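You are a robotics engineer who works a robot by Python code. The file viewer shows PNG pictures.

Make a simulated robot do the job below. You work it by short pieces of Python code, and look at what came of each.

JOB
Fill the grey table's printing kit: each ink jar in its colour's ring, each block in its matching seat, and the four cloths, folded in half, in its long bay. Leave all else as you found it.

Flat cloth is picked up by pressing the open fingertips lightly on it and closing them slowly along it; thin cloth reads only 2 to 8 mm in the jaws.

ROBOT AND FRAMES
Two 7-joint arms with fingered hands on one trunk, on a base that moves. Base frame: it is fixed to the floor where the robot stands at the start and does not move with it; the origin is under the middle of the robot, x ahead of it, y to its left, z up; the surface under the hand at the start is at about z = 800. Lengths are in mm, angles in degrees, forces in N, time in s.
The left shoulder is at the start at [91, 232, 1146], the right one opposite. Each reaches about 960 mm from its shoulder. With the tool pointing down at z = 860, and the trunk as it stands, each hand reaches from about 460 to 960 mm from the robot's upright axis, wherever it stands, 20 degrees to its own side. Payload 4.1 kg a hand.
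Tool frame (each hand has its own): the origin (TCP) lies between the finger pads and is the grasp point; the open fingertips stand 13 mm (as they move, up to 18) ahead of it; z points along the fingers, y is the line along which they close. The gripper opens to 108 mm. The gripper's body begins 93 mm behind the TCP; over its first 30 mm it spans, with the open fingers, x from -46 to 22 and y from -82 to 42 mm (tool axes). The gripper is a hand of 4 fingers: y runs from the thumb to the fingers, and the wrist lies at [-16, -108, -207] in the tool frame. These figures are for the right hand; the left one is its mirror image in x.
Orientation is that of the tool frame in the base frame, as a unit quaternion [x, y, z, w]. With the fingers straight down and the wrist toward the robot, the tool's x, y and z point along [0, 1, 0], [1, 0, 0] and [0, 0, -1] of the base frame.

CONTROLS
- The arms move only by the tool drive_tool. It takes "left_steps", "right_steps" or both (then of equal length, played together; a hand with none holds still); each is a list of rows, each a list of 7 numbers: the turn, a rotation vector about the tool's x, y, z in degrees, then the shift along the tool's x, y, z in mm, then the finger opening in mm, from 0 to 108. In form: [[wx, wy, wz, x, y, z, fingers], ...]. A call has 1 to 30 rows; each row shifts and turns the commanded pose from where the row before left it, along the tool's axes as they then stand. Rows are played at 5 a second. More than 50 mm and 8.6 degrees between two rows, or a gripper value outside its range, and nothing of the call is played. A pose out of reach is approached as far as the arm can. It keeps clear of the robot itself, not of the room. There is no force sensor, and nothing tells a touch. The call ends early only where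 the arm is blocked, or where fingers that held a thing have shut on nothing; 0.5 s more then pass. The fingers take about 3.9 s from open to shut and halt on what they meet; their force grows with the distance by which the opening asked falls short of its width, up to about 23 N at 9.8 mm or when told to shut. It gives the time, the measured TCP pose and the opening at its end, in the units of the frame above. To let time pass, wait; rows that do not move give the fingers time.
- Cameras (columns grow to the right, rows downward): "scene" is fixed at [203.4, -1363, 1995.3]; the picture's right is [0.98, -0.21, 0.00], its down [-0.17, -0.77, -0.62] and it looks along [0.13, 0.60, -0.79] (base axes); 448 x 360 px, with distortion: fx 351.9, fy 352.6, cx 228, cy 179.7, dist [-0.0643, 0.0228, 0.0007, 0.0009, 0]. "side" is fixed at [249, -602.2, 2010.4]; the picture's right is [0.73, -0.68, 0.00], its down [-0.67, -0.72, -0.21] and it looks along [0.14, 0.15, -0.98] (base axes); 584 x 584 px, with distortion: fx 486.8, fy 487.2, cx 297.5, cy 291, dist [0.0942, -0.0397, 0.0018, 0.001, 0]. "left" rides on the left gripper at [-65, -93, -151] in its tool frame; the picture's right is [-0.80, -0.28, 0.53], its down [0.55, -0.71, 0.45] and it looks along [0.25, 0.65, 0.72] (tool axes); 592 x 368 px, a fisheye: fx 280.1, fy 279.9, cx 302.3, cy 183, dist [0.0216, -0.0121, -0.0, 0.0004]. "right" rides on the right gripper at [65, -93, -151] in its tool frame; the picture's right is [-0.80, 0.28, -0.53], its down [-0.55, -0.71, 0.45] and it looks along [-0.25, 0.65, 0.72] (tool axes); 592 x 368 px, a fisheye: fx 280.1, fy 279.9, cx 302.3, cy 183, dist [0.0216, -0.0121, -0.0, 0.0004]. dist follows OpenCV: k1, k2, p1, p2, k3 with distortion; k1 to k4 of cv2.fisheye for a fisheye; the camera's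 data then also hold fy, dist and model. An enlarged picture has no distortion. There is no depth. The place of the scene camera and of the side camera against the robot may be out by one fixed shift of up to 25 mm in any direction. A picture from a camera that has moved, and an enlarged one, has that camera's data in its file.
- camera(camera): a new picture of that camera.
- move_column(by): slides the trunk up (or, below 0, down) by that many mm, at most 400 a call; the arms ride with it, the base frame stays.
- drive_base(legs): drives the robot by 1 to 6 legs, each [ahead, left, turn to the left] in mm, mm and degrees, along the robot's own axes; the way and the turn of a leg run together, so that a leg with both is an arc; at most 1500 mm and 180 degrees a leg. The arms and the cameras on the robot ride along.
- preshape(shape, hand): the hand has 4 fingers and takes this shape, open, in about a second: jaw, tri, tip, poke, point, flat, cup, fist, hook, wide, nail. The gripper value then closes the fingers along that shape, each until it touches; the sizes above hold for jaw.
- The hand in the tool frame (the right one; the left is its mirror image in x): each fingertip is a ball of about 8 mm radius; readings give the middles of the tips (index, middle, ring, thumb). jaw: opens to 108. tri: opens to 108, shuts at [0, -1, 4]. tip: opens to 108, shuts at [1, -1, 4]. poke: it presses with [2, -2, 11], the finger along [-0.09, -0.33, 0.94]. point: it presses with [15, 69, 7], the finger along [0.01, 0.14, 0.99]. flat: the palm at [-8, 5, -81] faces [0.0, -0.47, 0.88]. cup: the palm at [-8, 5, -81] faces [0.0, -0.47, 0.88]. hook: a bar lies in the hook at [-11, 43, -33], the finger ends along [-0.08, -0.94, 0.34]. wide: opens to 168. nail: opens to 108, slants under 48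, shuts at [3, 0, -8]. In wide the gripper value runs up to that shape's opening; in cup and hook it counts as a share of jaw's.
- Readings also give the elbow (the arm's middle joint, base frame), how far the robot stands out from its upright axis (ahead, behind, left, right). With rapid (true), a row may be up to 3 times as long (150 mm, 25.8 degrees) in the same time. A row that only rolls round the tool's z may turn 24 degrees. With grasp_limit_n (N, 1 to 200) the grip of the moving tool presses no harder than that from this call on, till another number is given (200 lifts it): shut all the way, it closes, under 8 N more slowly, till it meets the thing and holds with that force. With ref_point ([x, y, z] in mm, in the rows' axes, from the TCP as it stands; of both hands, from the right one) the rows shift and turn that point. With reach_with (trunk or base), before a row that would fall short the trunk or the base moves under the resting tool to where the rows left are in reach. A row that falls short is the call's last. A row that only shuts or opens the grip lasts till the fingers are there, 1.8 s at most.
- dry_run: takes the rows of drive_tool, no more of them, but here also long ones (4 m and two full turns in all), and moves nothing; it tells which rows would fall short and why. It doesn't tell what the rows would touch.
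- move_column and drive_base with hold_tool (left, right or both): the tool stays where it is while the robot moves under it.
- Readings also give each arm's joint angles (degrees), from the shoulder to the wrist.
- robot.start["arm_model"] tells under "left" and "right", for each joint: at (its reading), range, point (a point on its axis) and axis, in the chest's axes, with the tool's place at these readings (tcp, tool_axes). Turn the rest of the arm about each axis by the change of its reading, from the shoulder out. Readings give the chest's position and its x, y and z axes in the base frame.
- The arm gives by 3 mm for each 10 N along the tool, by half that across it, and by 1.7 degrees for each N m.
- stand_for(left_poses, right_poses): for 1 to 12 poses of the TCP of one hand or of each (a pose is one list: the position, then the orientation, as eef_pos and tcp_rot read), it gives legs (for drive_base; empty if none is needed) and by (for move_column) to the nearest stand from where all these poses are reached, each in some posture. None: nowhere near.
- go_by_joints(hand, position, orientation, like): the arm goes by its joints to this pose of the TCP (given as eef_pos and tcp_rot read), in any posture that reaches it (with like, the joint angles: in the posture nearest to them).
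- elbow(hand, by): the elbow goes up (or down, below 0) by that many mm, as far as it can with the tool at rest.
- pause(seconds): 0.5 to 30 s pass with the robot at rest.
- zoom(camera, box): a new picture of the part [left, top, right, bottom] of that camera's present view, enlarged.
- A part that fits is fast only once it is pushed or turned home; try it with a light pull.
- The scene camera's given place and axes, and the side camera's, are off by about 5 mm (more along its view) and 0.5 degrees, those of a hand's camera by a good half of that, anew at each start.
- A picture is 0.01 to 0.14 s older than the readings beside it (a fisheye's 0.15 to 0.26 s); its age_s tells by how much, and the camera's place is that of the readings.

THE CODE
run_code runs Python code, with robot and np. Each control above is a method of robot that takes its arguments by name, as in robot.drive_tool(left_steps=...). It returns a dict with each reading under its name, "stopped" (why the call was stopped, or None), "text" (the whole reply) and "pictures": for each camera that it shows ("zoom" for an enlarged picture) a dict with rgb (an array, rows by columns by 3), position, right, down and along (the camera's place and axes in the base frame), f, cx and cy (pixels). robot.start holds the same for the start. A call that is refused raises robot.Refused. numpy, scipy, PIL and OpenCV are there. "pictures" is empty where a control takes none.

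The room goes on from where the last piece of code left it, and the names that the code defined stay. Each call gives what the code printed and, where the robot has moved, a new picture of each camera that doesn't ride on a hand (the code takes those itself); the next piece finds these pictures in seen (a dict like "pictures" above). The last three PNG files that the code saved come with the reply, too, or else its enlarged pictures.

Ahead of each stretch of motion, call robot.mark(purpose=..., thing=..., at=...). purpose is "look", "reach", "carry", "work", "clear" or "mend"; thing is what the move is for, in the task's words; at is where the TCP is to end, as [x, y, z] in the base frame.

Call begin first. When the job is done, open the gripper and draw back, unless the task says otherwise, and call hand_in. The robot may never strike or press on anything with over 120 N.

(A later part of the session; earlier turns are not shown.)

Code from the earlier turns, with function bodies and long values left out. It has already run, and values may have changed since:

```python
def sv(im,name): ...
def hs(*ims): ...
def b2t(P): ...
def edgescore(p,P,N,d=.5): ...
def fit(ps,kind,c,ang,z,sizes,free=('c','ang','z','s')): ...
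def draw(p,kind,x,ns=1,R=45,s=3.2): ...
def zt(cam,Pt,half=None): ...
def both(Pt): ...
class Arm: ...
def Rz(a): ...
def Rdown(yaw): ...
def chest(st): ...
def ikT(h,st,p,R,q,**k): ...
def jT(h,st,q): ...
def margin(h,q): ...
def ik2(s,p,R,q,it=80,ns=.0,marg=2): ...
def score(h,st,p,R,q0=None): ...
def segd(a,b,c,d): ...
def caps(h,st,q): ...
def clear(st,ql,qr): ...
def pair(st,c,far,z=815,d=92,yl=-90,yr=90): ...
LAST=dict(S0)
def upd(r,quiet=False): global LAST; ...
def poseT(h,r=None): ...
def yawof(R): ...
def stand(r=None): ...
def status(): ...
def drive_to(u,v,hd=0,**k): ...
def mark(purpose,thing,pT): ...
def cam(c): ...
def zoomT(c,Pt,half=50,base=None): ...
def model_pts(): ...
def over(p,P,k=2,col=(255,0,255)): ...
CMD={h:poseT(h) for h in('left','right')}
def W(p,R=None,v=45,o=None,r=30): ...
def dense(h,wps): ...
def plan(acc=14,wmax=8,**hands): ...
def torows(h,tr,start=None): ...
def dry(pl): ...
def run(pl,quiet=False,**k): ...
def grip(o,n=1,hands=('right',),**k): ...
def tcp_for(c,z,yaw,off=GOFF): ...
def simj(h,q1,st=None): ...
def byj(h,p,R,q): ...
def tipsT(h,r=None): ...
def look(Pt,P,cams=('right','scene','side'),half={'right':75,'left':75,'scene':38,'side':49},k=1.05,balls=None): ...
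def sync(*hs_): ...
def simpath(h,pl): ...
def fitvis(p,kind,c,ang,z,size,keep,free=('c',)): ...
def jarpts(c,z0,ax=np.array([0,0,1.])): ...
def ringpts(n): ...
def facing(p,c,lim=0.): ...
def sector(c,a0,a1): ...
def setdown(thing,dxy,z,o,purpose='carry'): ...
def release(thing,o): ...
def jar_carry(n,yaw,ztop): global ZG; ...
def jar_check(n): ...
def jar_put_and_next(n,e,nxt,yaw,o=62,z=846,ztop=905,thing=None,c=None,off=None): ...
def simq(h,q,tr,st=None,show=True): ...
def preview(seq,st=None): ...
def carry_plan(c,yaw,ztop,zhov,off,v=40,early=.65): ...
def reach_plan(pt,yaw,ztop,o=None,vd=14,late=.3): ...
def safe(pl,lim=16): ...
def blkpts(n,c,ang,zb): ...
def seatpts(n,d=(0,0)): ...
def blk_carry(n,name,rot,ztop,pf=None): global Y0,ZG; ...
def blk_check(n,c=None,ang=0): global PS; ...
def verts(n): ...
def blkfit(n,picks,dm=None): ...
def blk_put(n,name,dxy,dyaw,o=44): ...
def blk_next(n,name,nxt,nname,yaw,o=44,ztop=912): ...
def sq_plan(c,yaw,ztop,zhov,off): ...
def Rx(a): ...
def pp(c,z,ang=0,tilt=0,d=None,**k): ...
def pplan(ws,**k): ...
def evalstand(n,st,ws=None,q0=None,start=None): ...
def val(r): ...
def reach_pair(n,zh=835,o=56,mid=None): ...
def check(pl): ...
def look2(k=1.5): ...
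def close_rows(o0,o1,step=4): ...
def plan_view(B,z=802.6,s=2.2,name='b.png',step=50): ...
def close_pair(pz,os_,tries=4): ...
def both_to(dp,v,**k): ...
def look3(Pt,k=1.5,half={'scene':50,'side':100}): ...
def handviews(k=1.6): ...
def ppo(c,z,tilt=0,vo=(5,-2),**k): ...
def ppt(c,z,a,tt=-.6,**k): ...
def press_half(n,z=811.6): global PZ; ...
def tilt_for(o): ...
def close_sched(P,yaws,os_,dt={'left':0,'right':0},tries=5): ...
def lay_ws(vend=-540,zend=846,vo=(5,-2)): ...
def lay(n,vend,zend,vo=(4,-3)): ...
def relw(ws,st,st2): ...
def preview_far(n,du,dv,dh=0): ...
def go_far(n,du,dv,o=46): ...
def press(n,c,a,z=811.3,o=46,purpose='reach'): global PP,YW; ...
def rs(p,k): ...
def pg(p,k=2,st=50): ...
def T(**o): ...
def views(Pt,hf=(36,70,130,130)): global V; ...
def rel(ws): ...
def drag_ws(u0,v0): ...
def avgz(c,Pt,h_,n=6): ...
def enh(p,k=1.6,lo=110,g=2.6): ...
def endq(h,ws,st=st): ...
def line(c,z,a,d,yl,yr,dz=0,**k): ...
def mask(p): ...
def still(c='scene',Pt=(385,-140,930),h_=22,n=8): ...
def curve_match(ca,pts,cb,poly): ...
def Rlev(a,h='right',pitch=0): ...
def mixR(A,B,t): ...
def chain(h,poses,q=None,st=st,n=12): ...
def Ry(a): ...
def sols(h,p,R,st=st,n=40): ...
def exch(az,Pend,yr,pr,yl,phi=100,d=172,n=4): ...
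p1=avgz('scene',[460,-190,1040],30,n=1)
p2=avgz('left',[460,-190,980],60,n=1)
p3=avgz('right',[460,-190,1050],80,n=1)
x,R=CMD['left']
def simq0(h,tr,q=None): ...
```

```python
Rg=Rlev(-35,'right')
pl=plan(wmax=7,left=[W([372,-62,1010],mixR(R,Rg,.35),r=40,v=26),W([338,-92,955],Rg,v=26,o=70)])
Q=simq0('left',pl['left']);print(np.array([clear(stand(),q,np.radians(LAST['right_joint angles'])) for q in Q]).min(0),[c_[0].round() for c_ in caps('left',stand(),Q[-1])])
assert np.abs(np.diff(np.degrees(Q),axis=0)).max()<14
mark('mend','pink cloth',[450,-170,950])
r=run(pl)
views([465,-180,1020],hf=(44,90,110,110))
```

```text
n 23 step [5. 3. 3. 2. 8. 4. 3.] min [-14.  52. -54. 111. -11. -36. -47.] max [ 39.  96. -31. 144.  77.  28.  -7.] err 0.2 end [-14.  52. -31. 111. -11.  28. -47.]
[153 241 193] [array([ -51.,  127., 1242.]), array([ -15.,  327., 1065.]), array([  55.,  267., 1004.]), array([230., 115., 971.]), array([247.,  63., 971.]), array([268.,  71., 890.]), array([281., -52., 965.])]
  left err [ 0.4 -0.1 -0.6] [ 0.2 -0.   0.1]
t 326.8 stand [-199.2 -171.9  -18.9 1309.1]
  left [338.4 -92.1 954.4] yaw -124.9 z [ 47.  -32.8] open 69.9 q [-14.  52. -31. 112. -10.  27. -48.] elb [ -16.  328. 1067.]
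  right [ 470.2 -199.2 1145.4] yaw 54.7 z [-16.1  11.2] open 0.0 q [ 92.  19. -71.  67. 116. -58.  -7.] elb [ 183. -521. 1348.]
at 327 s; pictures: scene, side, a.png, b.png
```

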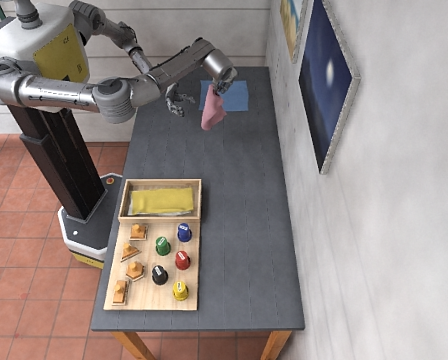

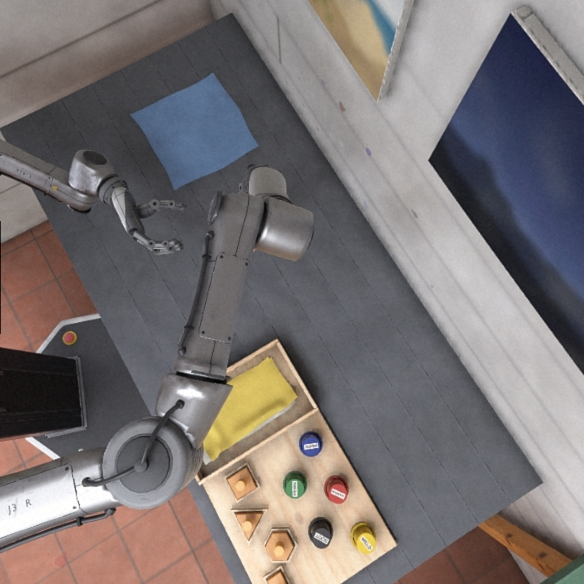

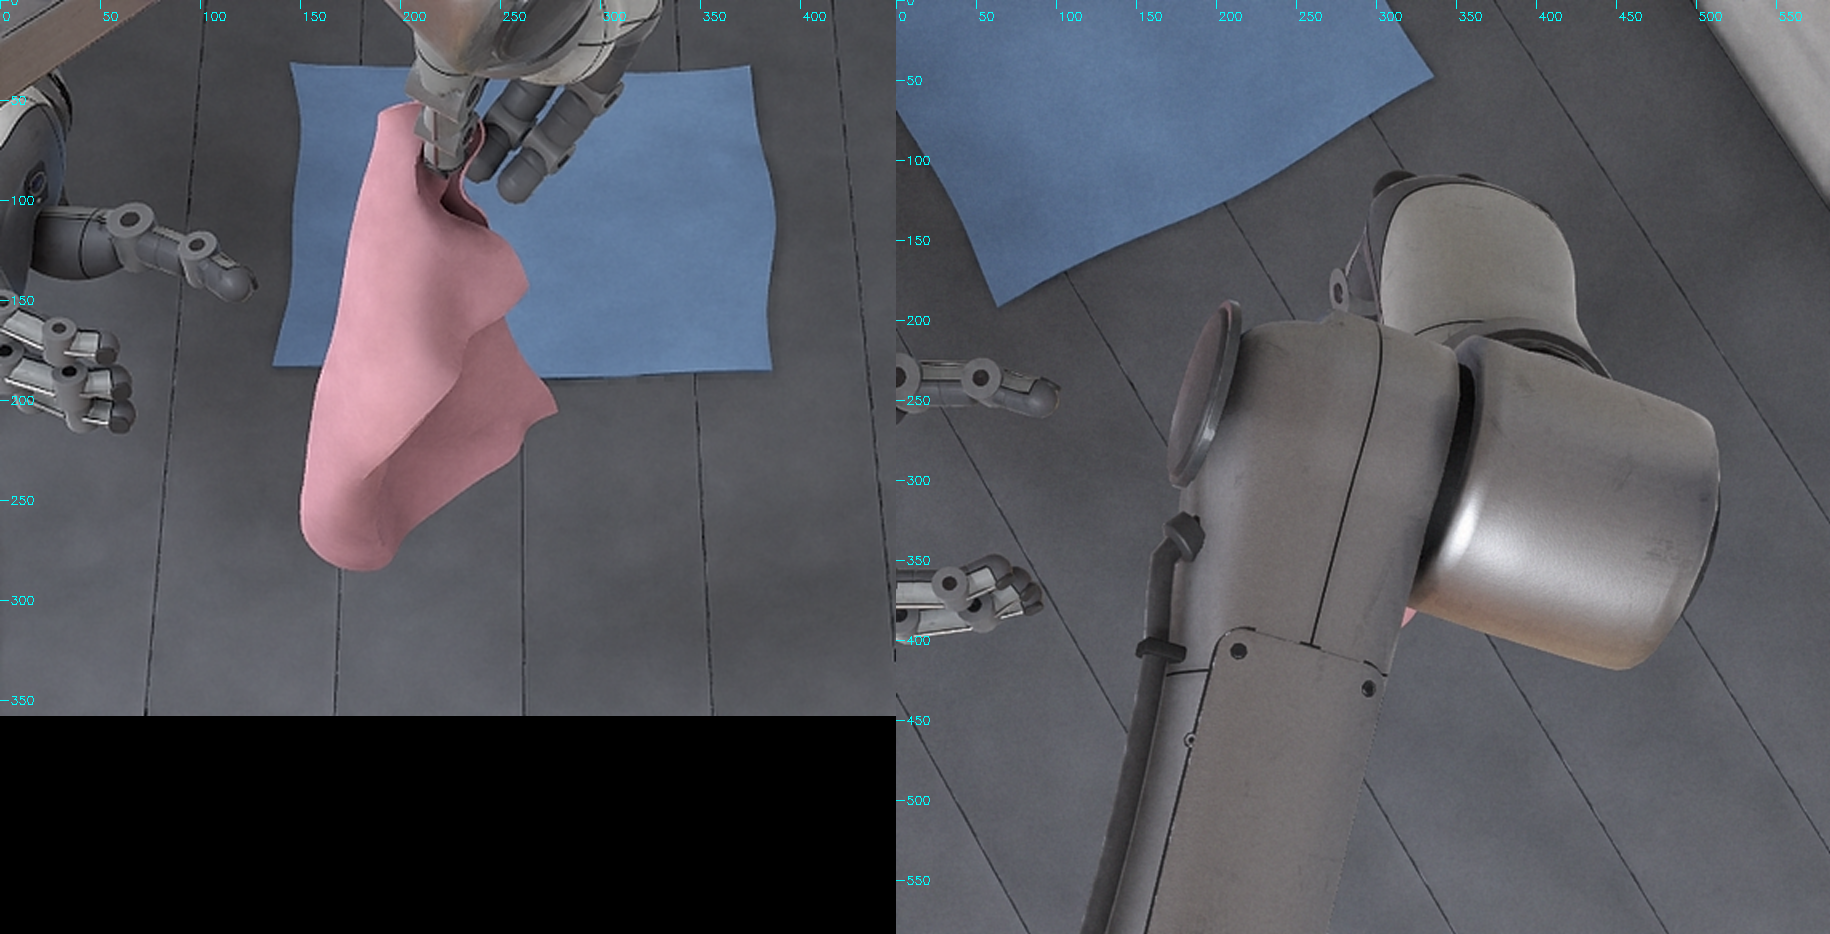

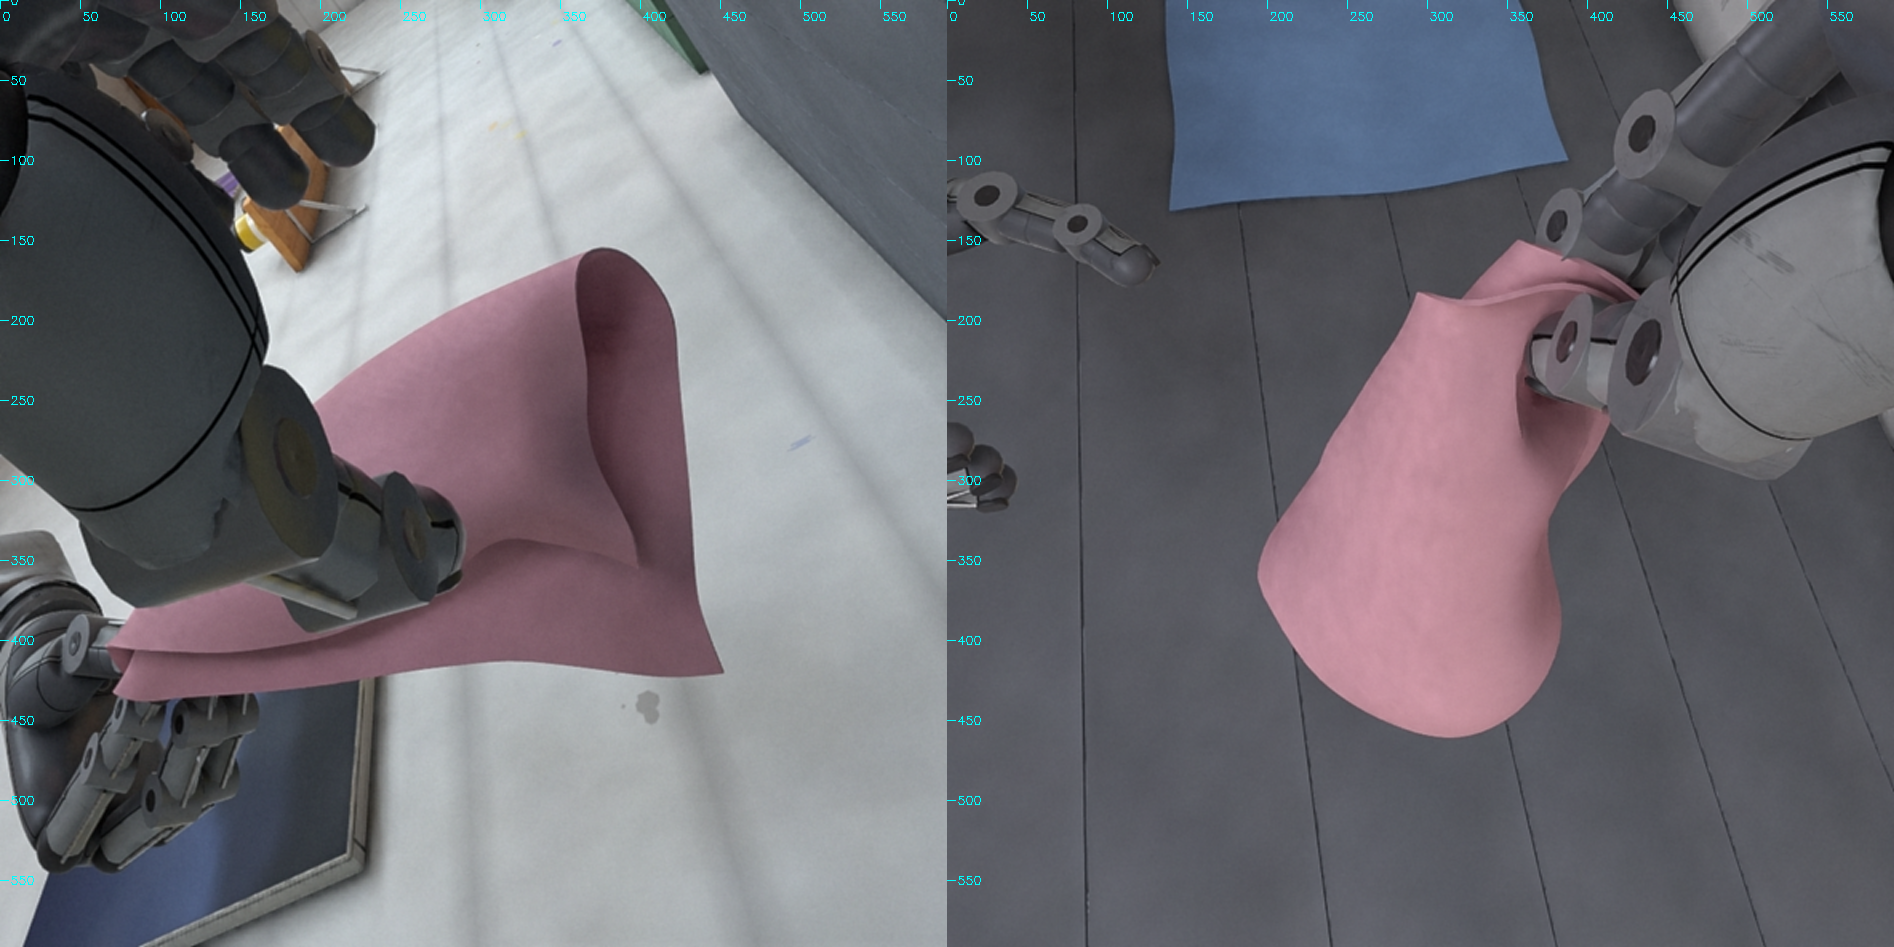

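```python
print('c2',T(scene=(279,206),left=(452,420)))
sync()
pl=plan(wmax=5,right=[W([485,-205,1150],Rdown(62)@Ry(-25),v=20)])
Q=simq0('right',pl['right']);print(np.array([clear(stand(),np.radians(LAST['left_joint angles']),q) for q in Q]).min(0))
assert np.abs(np.diff(np.degrees(Q),axis=0)).max()<14
mark('mend','pink cloth',[485,-205,1150])
r=run(pl);robot.pause(seconds=2.5)
views([470,-190,1020],hf=(44,90,110,110))
```

```text
c2 (array([ 509.6, -140.9,  956.9]), array([0.2, 0.2]))
  n 22 step [1. 1. 1. 2. 4. 1. 2.] min [ 92.  19. -92.  67.  63. -58.  -7.] max [100.  25. -71.  95. 115. -40.  21.] err 0.3 end [100.  25. -92.  95.  63. -40.  21.]
[206 243 213]
  right err [-0.7 -0.2 -0.1] [0.2 0.1 0.1]
t 331.6 stand [-199.2 -171.9  -18.9 1309.3]
  left [338.1 -92.2 954.4] yaw -124.9 z [ 47.  -32.8] open 69.9 q [-14.  52. -31. 112. -10.  27. -48.] elb [ -16.  328. 1067.]
  right [ 484.3 -205.2 1149.9] yaw 62.1 z [ 21.3 -11.1] open 0.0 q [100.  25. -92.  96.  62. -40.  21.] elb [ 168. -544. 1406.]
at 334 s; pictures: scene, side, a.png, b.png
```

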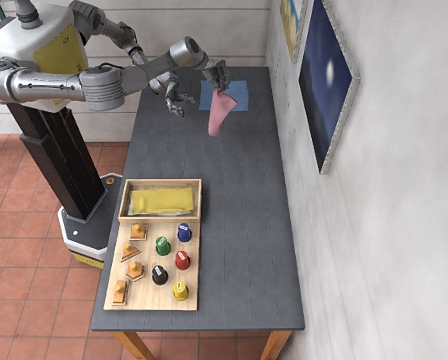

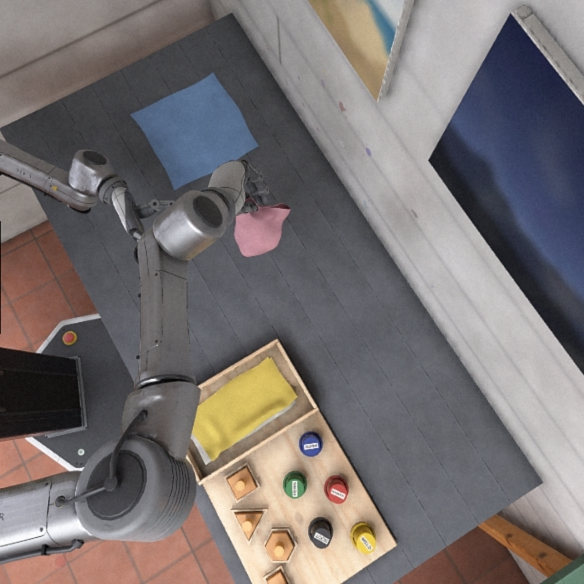

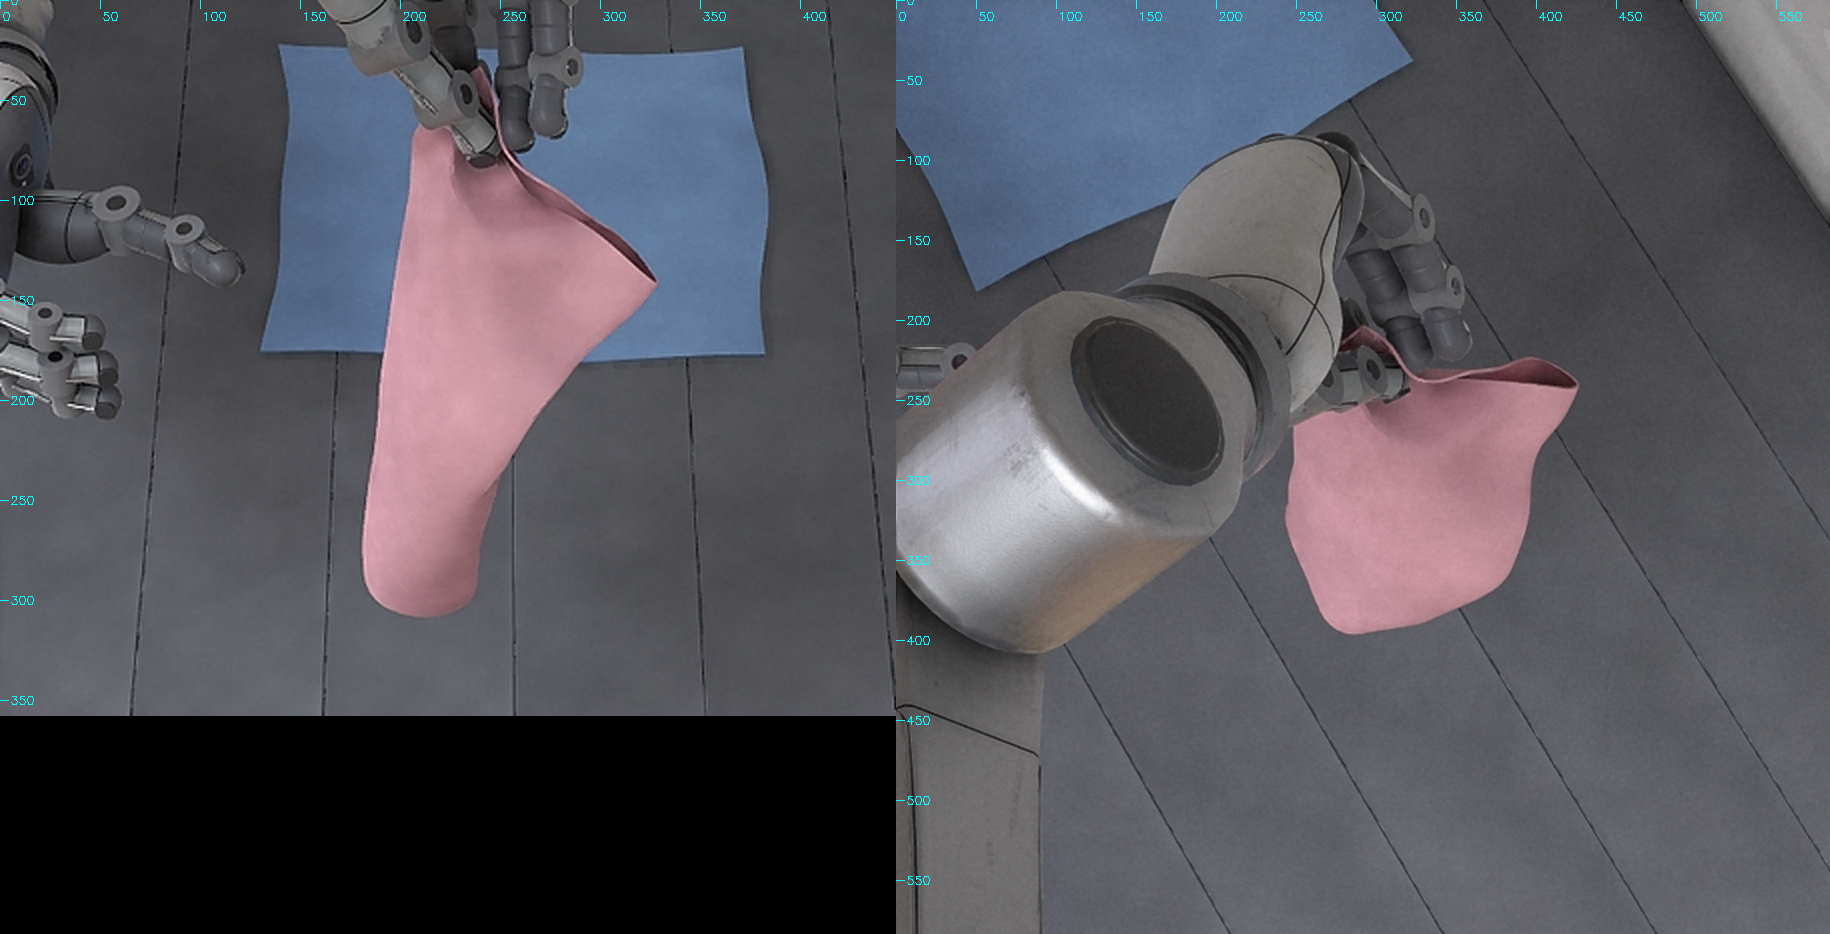

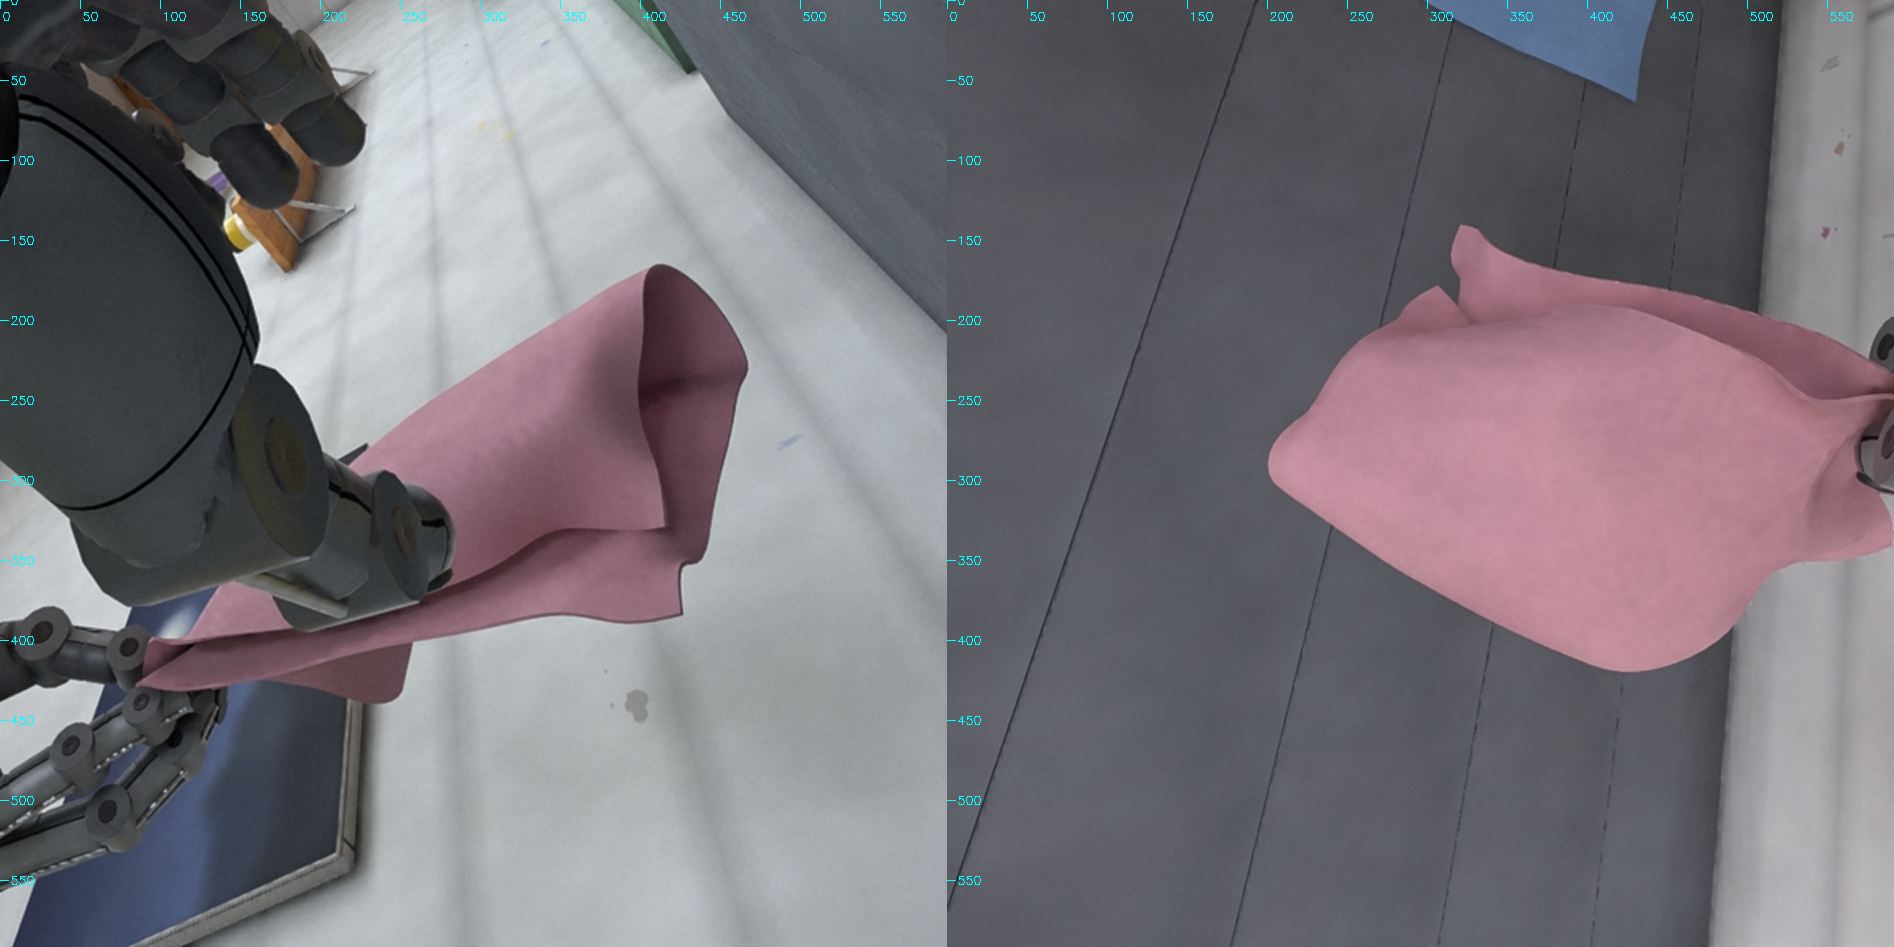

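```python
V={'left':zoomT('left',[490,-170,945],45),'right':zoomT('right',[490,-160,945],40),'scene':zoomT('scene',[480,-180,945],22)}
sv(hs(pg(V['left'],1.6),pg(V['right'],1.6)),'a.png')
```

```text
at 334 s; pictures: a.png
```

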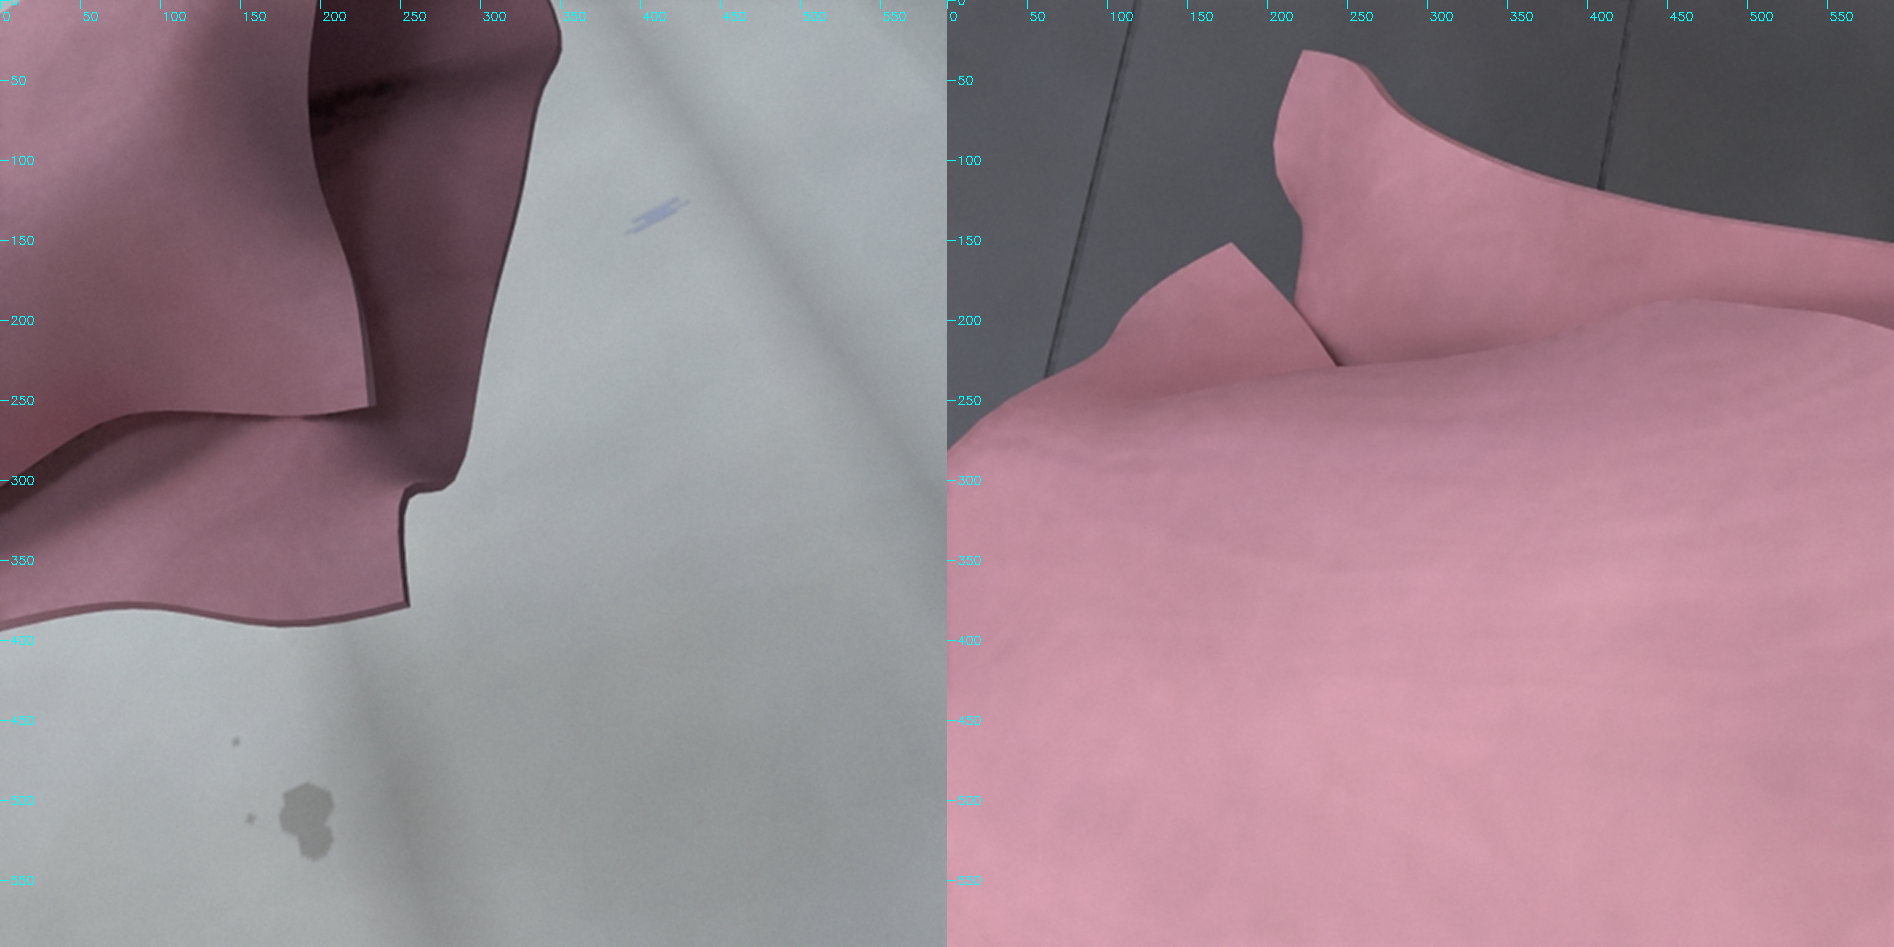

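```python
c1,_=T(left=(233,253),right=(178,152));print('c1',c1,_)
c2,_=T(left=(255,378),right=(223,31));print('c2',c2,_,c2-c1,np.linalg.norm(c2-c1))
print('c1 far edge');curve_match('right',[(140,170),(110,198),(98,218)],'left',[(233,253),(228,200),(215,155),(198,100),(193,60),(196,0)])
print('c1 side edge');curve_match('right',[(215,188),(243,228)],'left',[(233,253),(190,261),(110,256),(70,261),(0,302)])
print('c2 far edge');curve_match('right',[(207,75),(205,105),(222,140),(218,188)],'left',[(255,378),(251,330),(255,308),(280,303),(292,280),(305,200),(325,120),(340,55)])
print('c2 side edge');curve_match('right',[(260,40),(285,72),(350,105),(450,128),(580,150)],'left',[(255,378),(215,388),(175,391),(120,382),(80,377),(0,391),(-200,420)])
```

```text
c1 [ 458.7 -140.4  942.1] [0.4 0.4]
c2 [ 460.6 -115.3  946.1] [0.2 0.2] [ 1.8 25.1  4. ] 25.45974561991751
c1 far edge
(140, 170) [230. 217.] [ 454.3 -144.4  939.2] [0.1 0.1]
(110, 198) [222. 178.] [ 451.1 -150.5  937.2] [0. 0.]
(98, 218) [216. 159.] [ 450.  -154.6  936.7] [0. 0.]
c1 side edge
(215, 188) [ 78. 260.] [ 454.6 -153.   970.9] [0. 0.]
(243, 228) [ 86. 259.] [ 460.4 -159.2  971.7] [0. 0.]
c2 far edge
(207, 75) [251. 332.] [ 460.3 -124.2  944. ] [0.1 0.1]
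(205, 105) [255. 310.] [ 461.8 -129.7  942.6] [0. 0.]
(222, 140) [276. 304.] [ 467.4 -134.9  939.9] [0. 0.]
(218, 188) [294. 270.] [ 470.5 -143.4  935.4] [0. 0.]
c2 side edge
(260, 40) [ 64. 380.] [ 453.8 -126.4  977.9] [0. 0.]
(285, 72) [ 70. 379.] [ 458.8 -131.3  979.1] [0. 0.]
(350, 105) [-15. 393.] [ 461.6 -140.6  998.9] [0. 0.]
(450, 128) [-168.  415.] [ 459.9 -152.  1034.8] [0. 0.]
(580, 150) [-199.  420.] [ 468.7 -159.7 1051.4] [4.9 4.9]
at 334 s; pictures: none, as the robot has not moved
```

```python
sync()
pl=plan(wmax=5,right=[W([487,-192,1150],Rdown(110)@Ry(-36),v=20)])
Q=simq0('right',pl['right']);print(np.array([clear(stand(),np.radians(LAST['left_joint angles']),q) for q in Q]).min(0))
assert np.abs(np.diff(np.degrees(Q),axis=0)).max()<14 and min(margin('right',q).min() for q in Q)>3
print(robot.dry_run(right_steps=torows('right',pl['right']))['text'][:60])
mark('mend','pink cloth',[487,-192,1150])
r=run(pl);robot.pause(seconds=2.5)
views([450,-185,1000],hf=(40,80,80,100))
```

```text
n 24 step [1. 0. 2. 1. 4. 2. 6.] min [ 92.  25. -94.  85.  63. -40. -72.] max [101.  28. -76.  96. 111. -24.  21.] err 0.3 end [ 92.  26. -76.  85. 111. -39. -72.]
[212 243 239]
every row is in reach
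right fingertips at the last pose, as 
  right err [ 0.8  0.5 -0.2] [-0.  -0.2  0. ]
t 339.7 stand [-199.2 -171.9  -18.9 1310. ]
  left [338.2 -92.3 954.4] yaw -124.8 z [ 47.1 -32.7] open 69.9 q [-14.  52. -31. 111. -10.  27. -48.] elb [ -16.  328. 1067.]
  right [ 487.8 -191.5 1149.8] yaw 110.0 z [31.8 11.5] open 0.0 q [ 92.  26. -77.  86. 111. -39. -72.] elb [ 168. -565. 1362.]
at 342 s; pictures: scene, side, a.png, b.png
```

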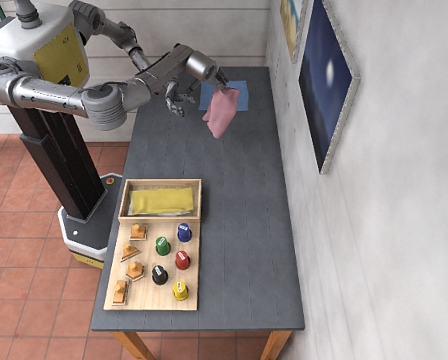

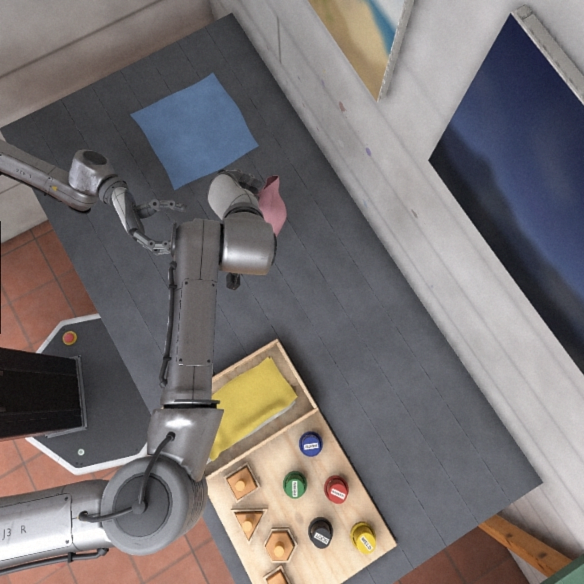

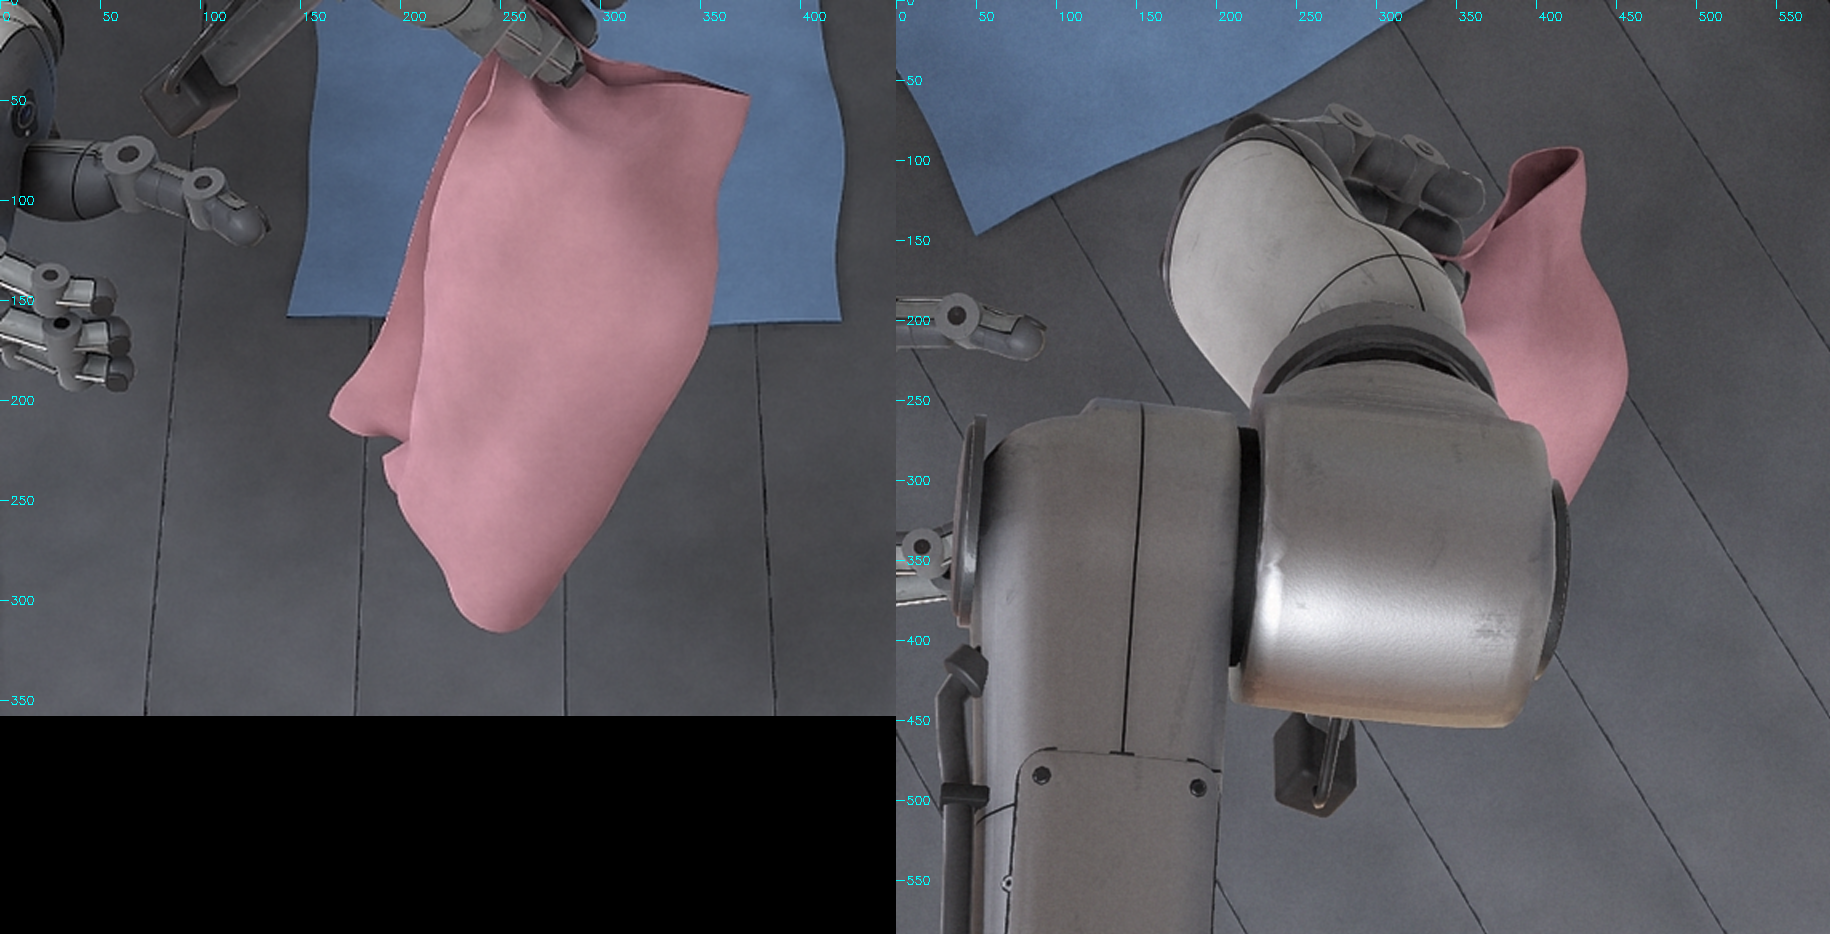

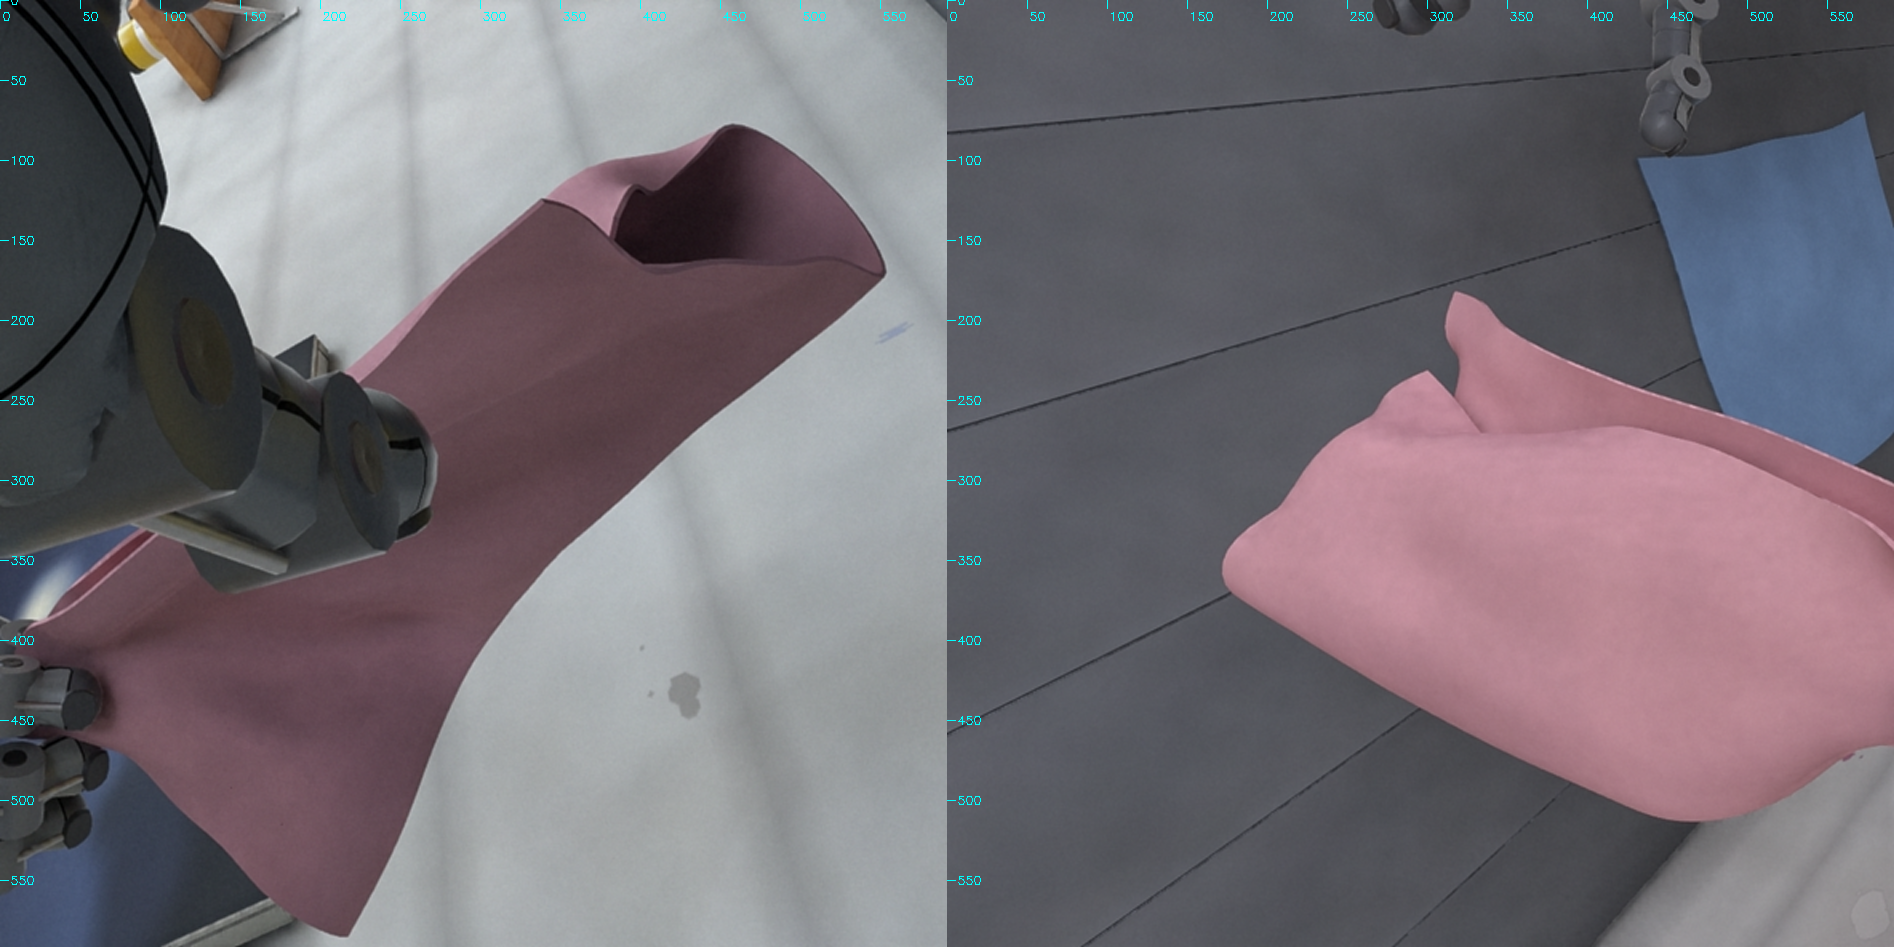

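```python
c2,_=T(scene=(165,207),left=(338,124),right=(317,183));print('c2',c2,_)
c1,_=T(scene=(191,228),right=(300,232));print('c1',c1,_,c2-c1,np.linalg.norm(c2-c1))
V={'left':zoomT('left',c1,40),'right':zoomT('right',c1,34),'scene':zoomT('scene',c1,12)}
sv(hs(pg(V['scene'],1.35),pg(V['left'],1.1),pg(V['right'],1.1)),'a.png')
```

```text
c2 [ 402.4 -155.7  945.2] [1.  0.7 0.3]
c1 [ 423.3 -170.6  937.7] [0.2 0.2] [-20.9  15.    7.5] 26.803837585520892
at 342 s; pictures: a.png
```

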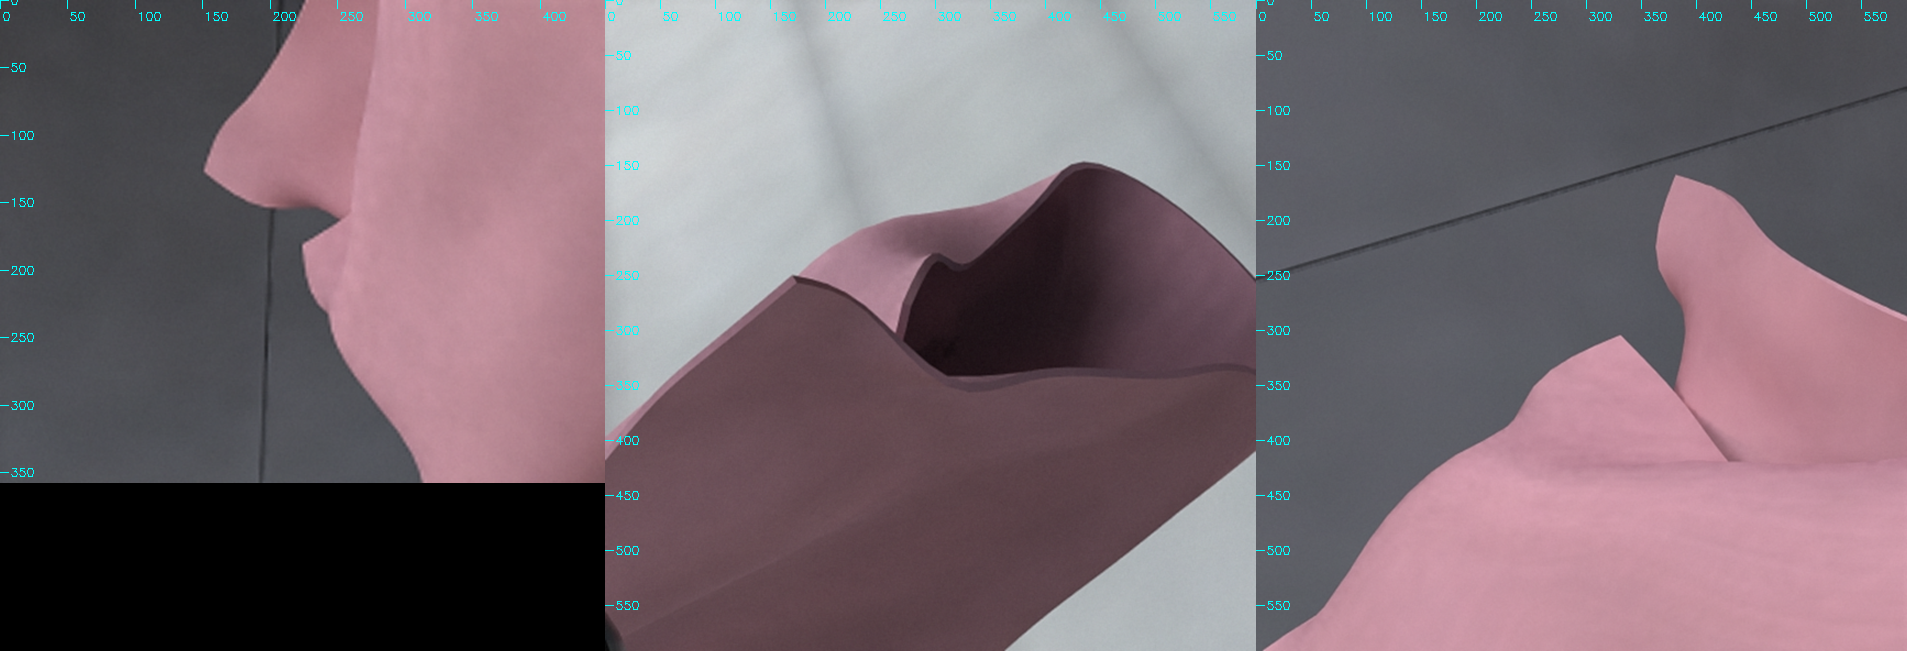

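```python
sync();g=np.array([431,-187,953.]);Rg=Rlev(0,'right')
pl=plan(wmax=6,left=[W([352,-178,954],Rlev(-6,'right'),v=24,o=88,r=35),W(g,Rg,v=14)])
Q=simq0('left',pl['left']);print(np.array([clear(stand(),q,np.radians(LAST['right_joint angles'])) for q in Q]).min(0),[c_[0].round() for c_ in caps('left',stand(),Q[-1])])
print(robot.dry_run(left_steps=torows('left',pl['left']))['text'][:60])
print(np.array([t[0] for t in pl['left']]).round())
```

```text
n 16 step [2. 4. 1. 2. 2. 4. 1.] min [-17.   9. -31. 108. -24.  -8. -61.] max [ -8.  52. -23. 117. -10.  27. -48.] err 0.3 end [ -8.   9. -23. 108. -23.  -8. -61.]
[155 131 240] [array([ -66.,   56., 1198.]), array([-64.,  90., 930.]), array([ 21.,  21., 911.]), array([224., -79., 969.]), array([ 268., -112.,  969.]), array([280., -94., 888.]), array([ 361., -187.,  963.])]
every row is in reach
left fingertips at the last pose, as n
[[ 339.  -96.  954.]
 [ 340. -104.  954.]
 [ 342. -114.  954.]
 [ 343. -123.  954.]
 [ 345. -132.  954.]
 [ 346. -141.  954.]
 [ 348. -150.  954.]
 [ 351. -158.  954.]
 [ 354. -165.  954.]
 [ 359. -170.  954.]
 [ 369. -177.  954.]
 [ 382. -181.  954.]
 [ 395. -183.  953.]
 [ 408. -184.  953.]
 [ 422. -186.  953.]
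 [ 431. -187.  953.]]
at 342 s; pictures: scene, side
```

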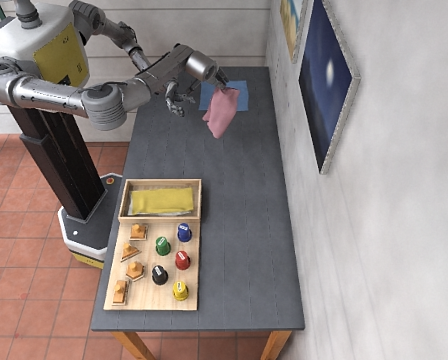

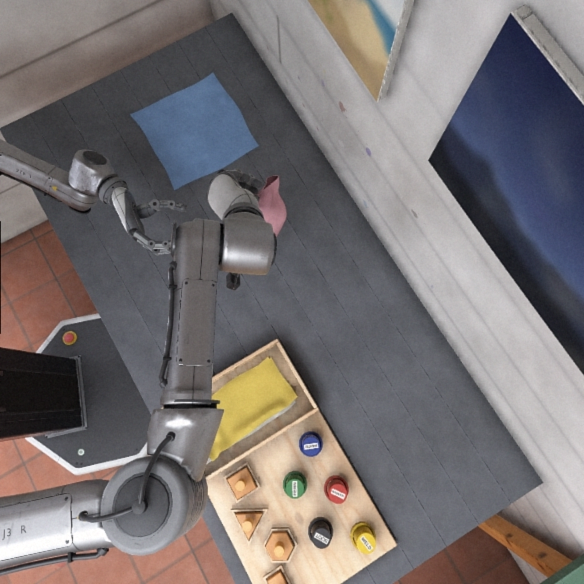

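```python
Rg=Rlev(0,'right',-18);print(Rg[:,2])
pl=plan(wmax=6,left=[W([352,-178,972],Rlev(-6,'right',-16),v=24,o=88,r=35),W(g,Rg,v=14)])
Q=simq0('left',pl['left']);print(np.array([clear(stand(),q,np.radians(LAST['right_joint angles'])) for q in Q]).min(0),[c_[0].round() for c_ in caps('left',stand(),Q[-1])])
print(np.degrees(Q[::2]).round())
print(robot.dry_run(left_steps=torows('left',pl['left']))['text'][:60])
```

```text
[ 1.   0.  -0.3]
  n 17 step [2. 2. 1. 2. 1. 6. 1.] min [-15.  25. -35. 111. -18. -33. -48.] max [ -0.  52. -31. 127. -10.  27. -41.] err 0.2 end [ -0.  25. -32. 117. -17. -33. -41.]
[152 126 240] [array([ -39.,   78., 1205.]), array([ 16., 161., 954.]), array([ 84.,  74., 947.]), array([ 239.,  -79., 1032.]), array([ 281., -112., 1019.]), array([267., -94., 938.]), array([ 367., -187.,  984.])]
[[-14.  52. -31. 111. -10.  27. -48.]
 [-15.  50. -31. 114. -10.  20. -47.]
 [-15.  47. -31. 119. -12.   9. -46.]
 [-14.  42. -32. 122. -13.  -2. -45.]
 [-12.  38. -34. 125. -15. -14. -44.]
 [-10.  33. -35. 127. -17. -24. -43.]
 [ -8.  29. -35. 126. -18. -31. -43.]
 [ -4.  27. -34. 122. -17. -32. -42.]
 [ -1.  25. -33. 118. -17. -33. -41.]]
every row is in reach
left fingertips at the last pose, as n
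at 342 s; pictures: scene, side
```

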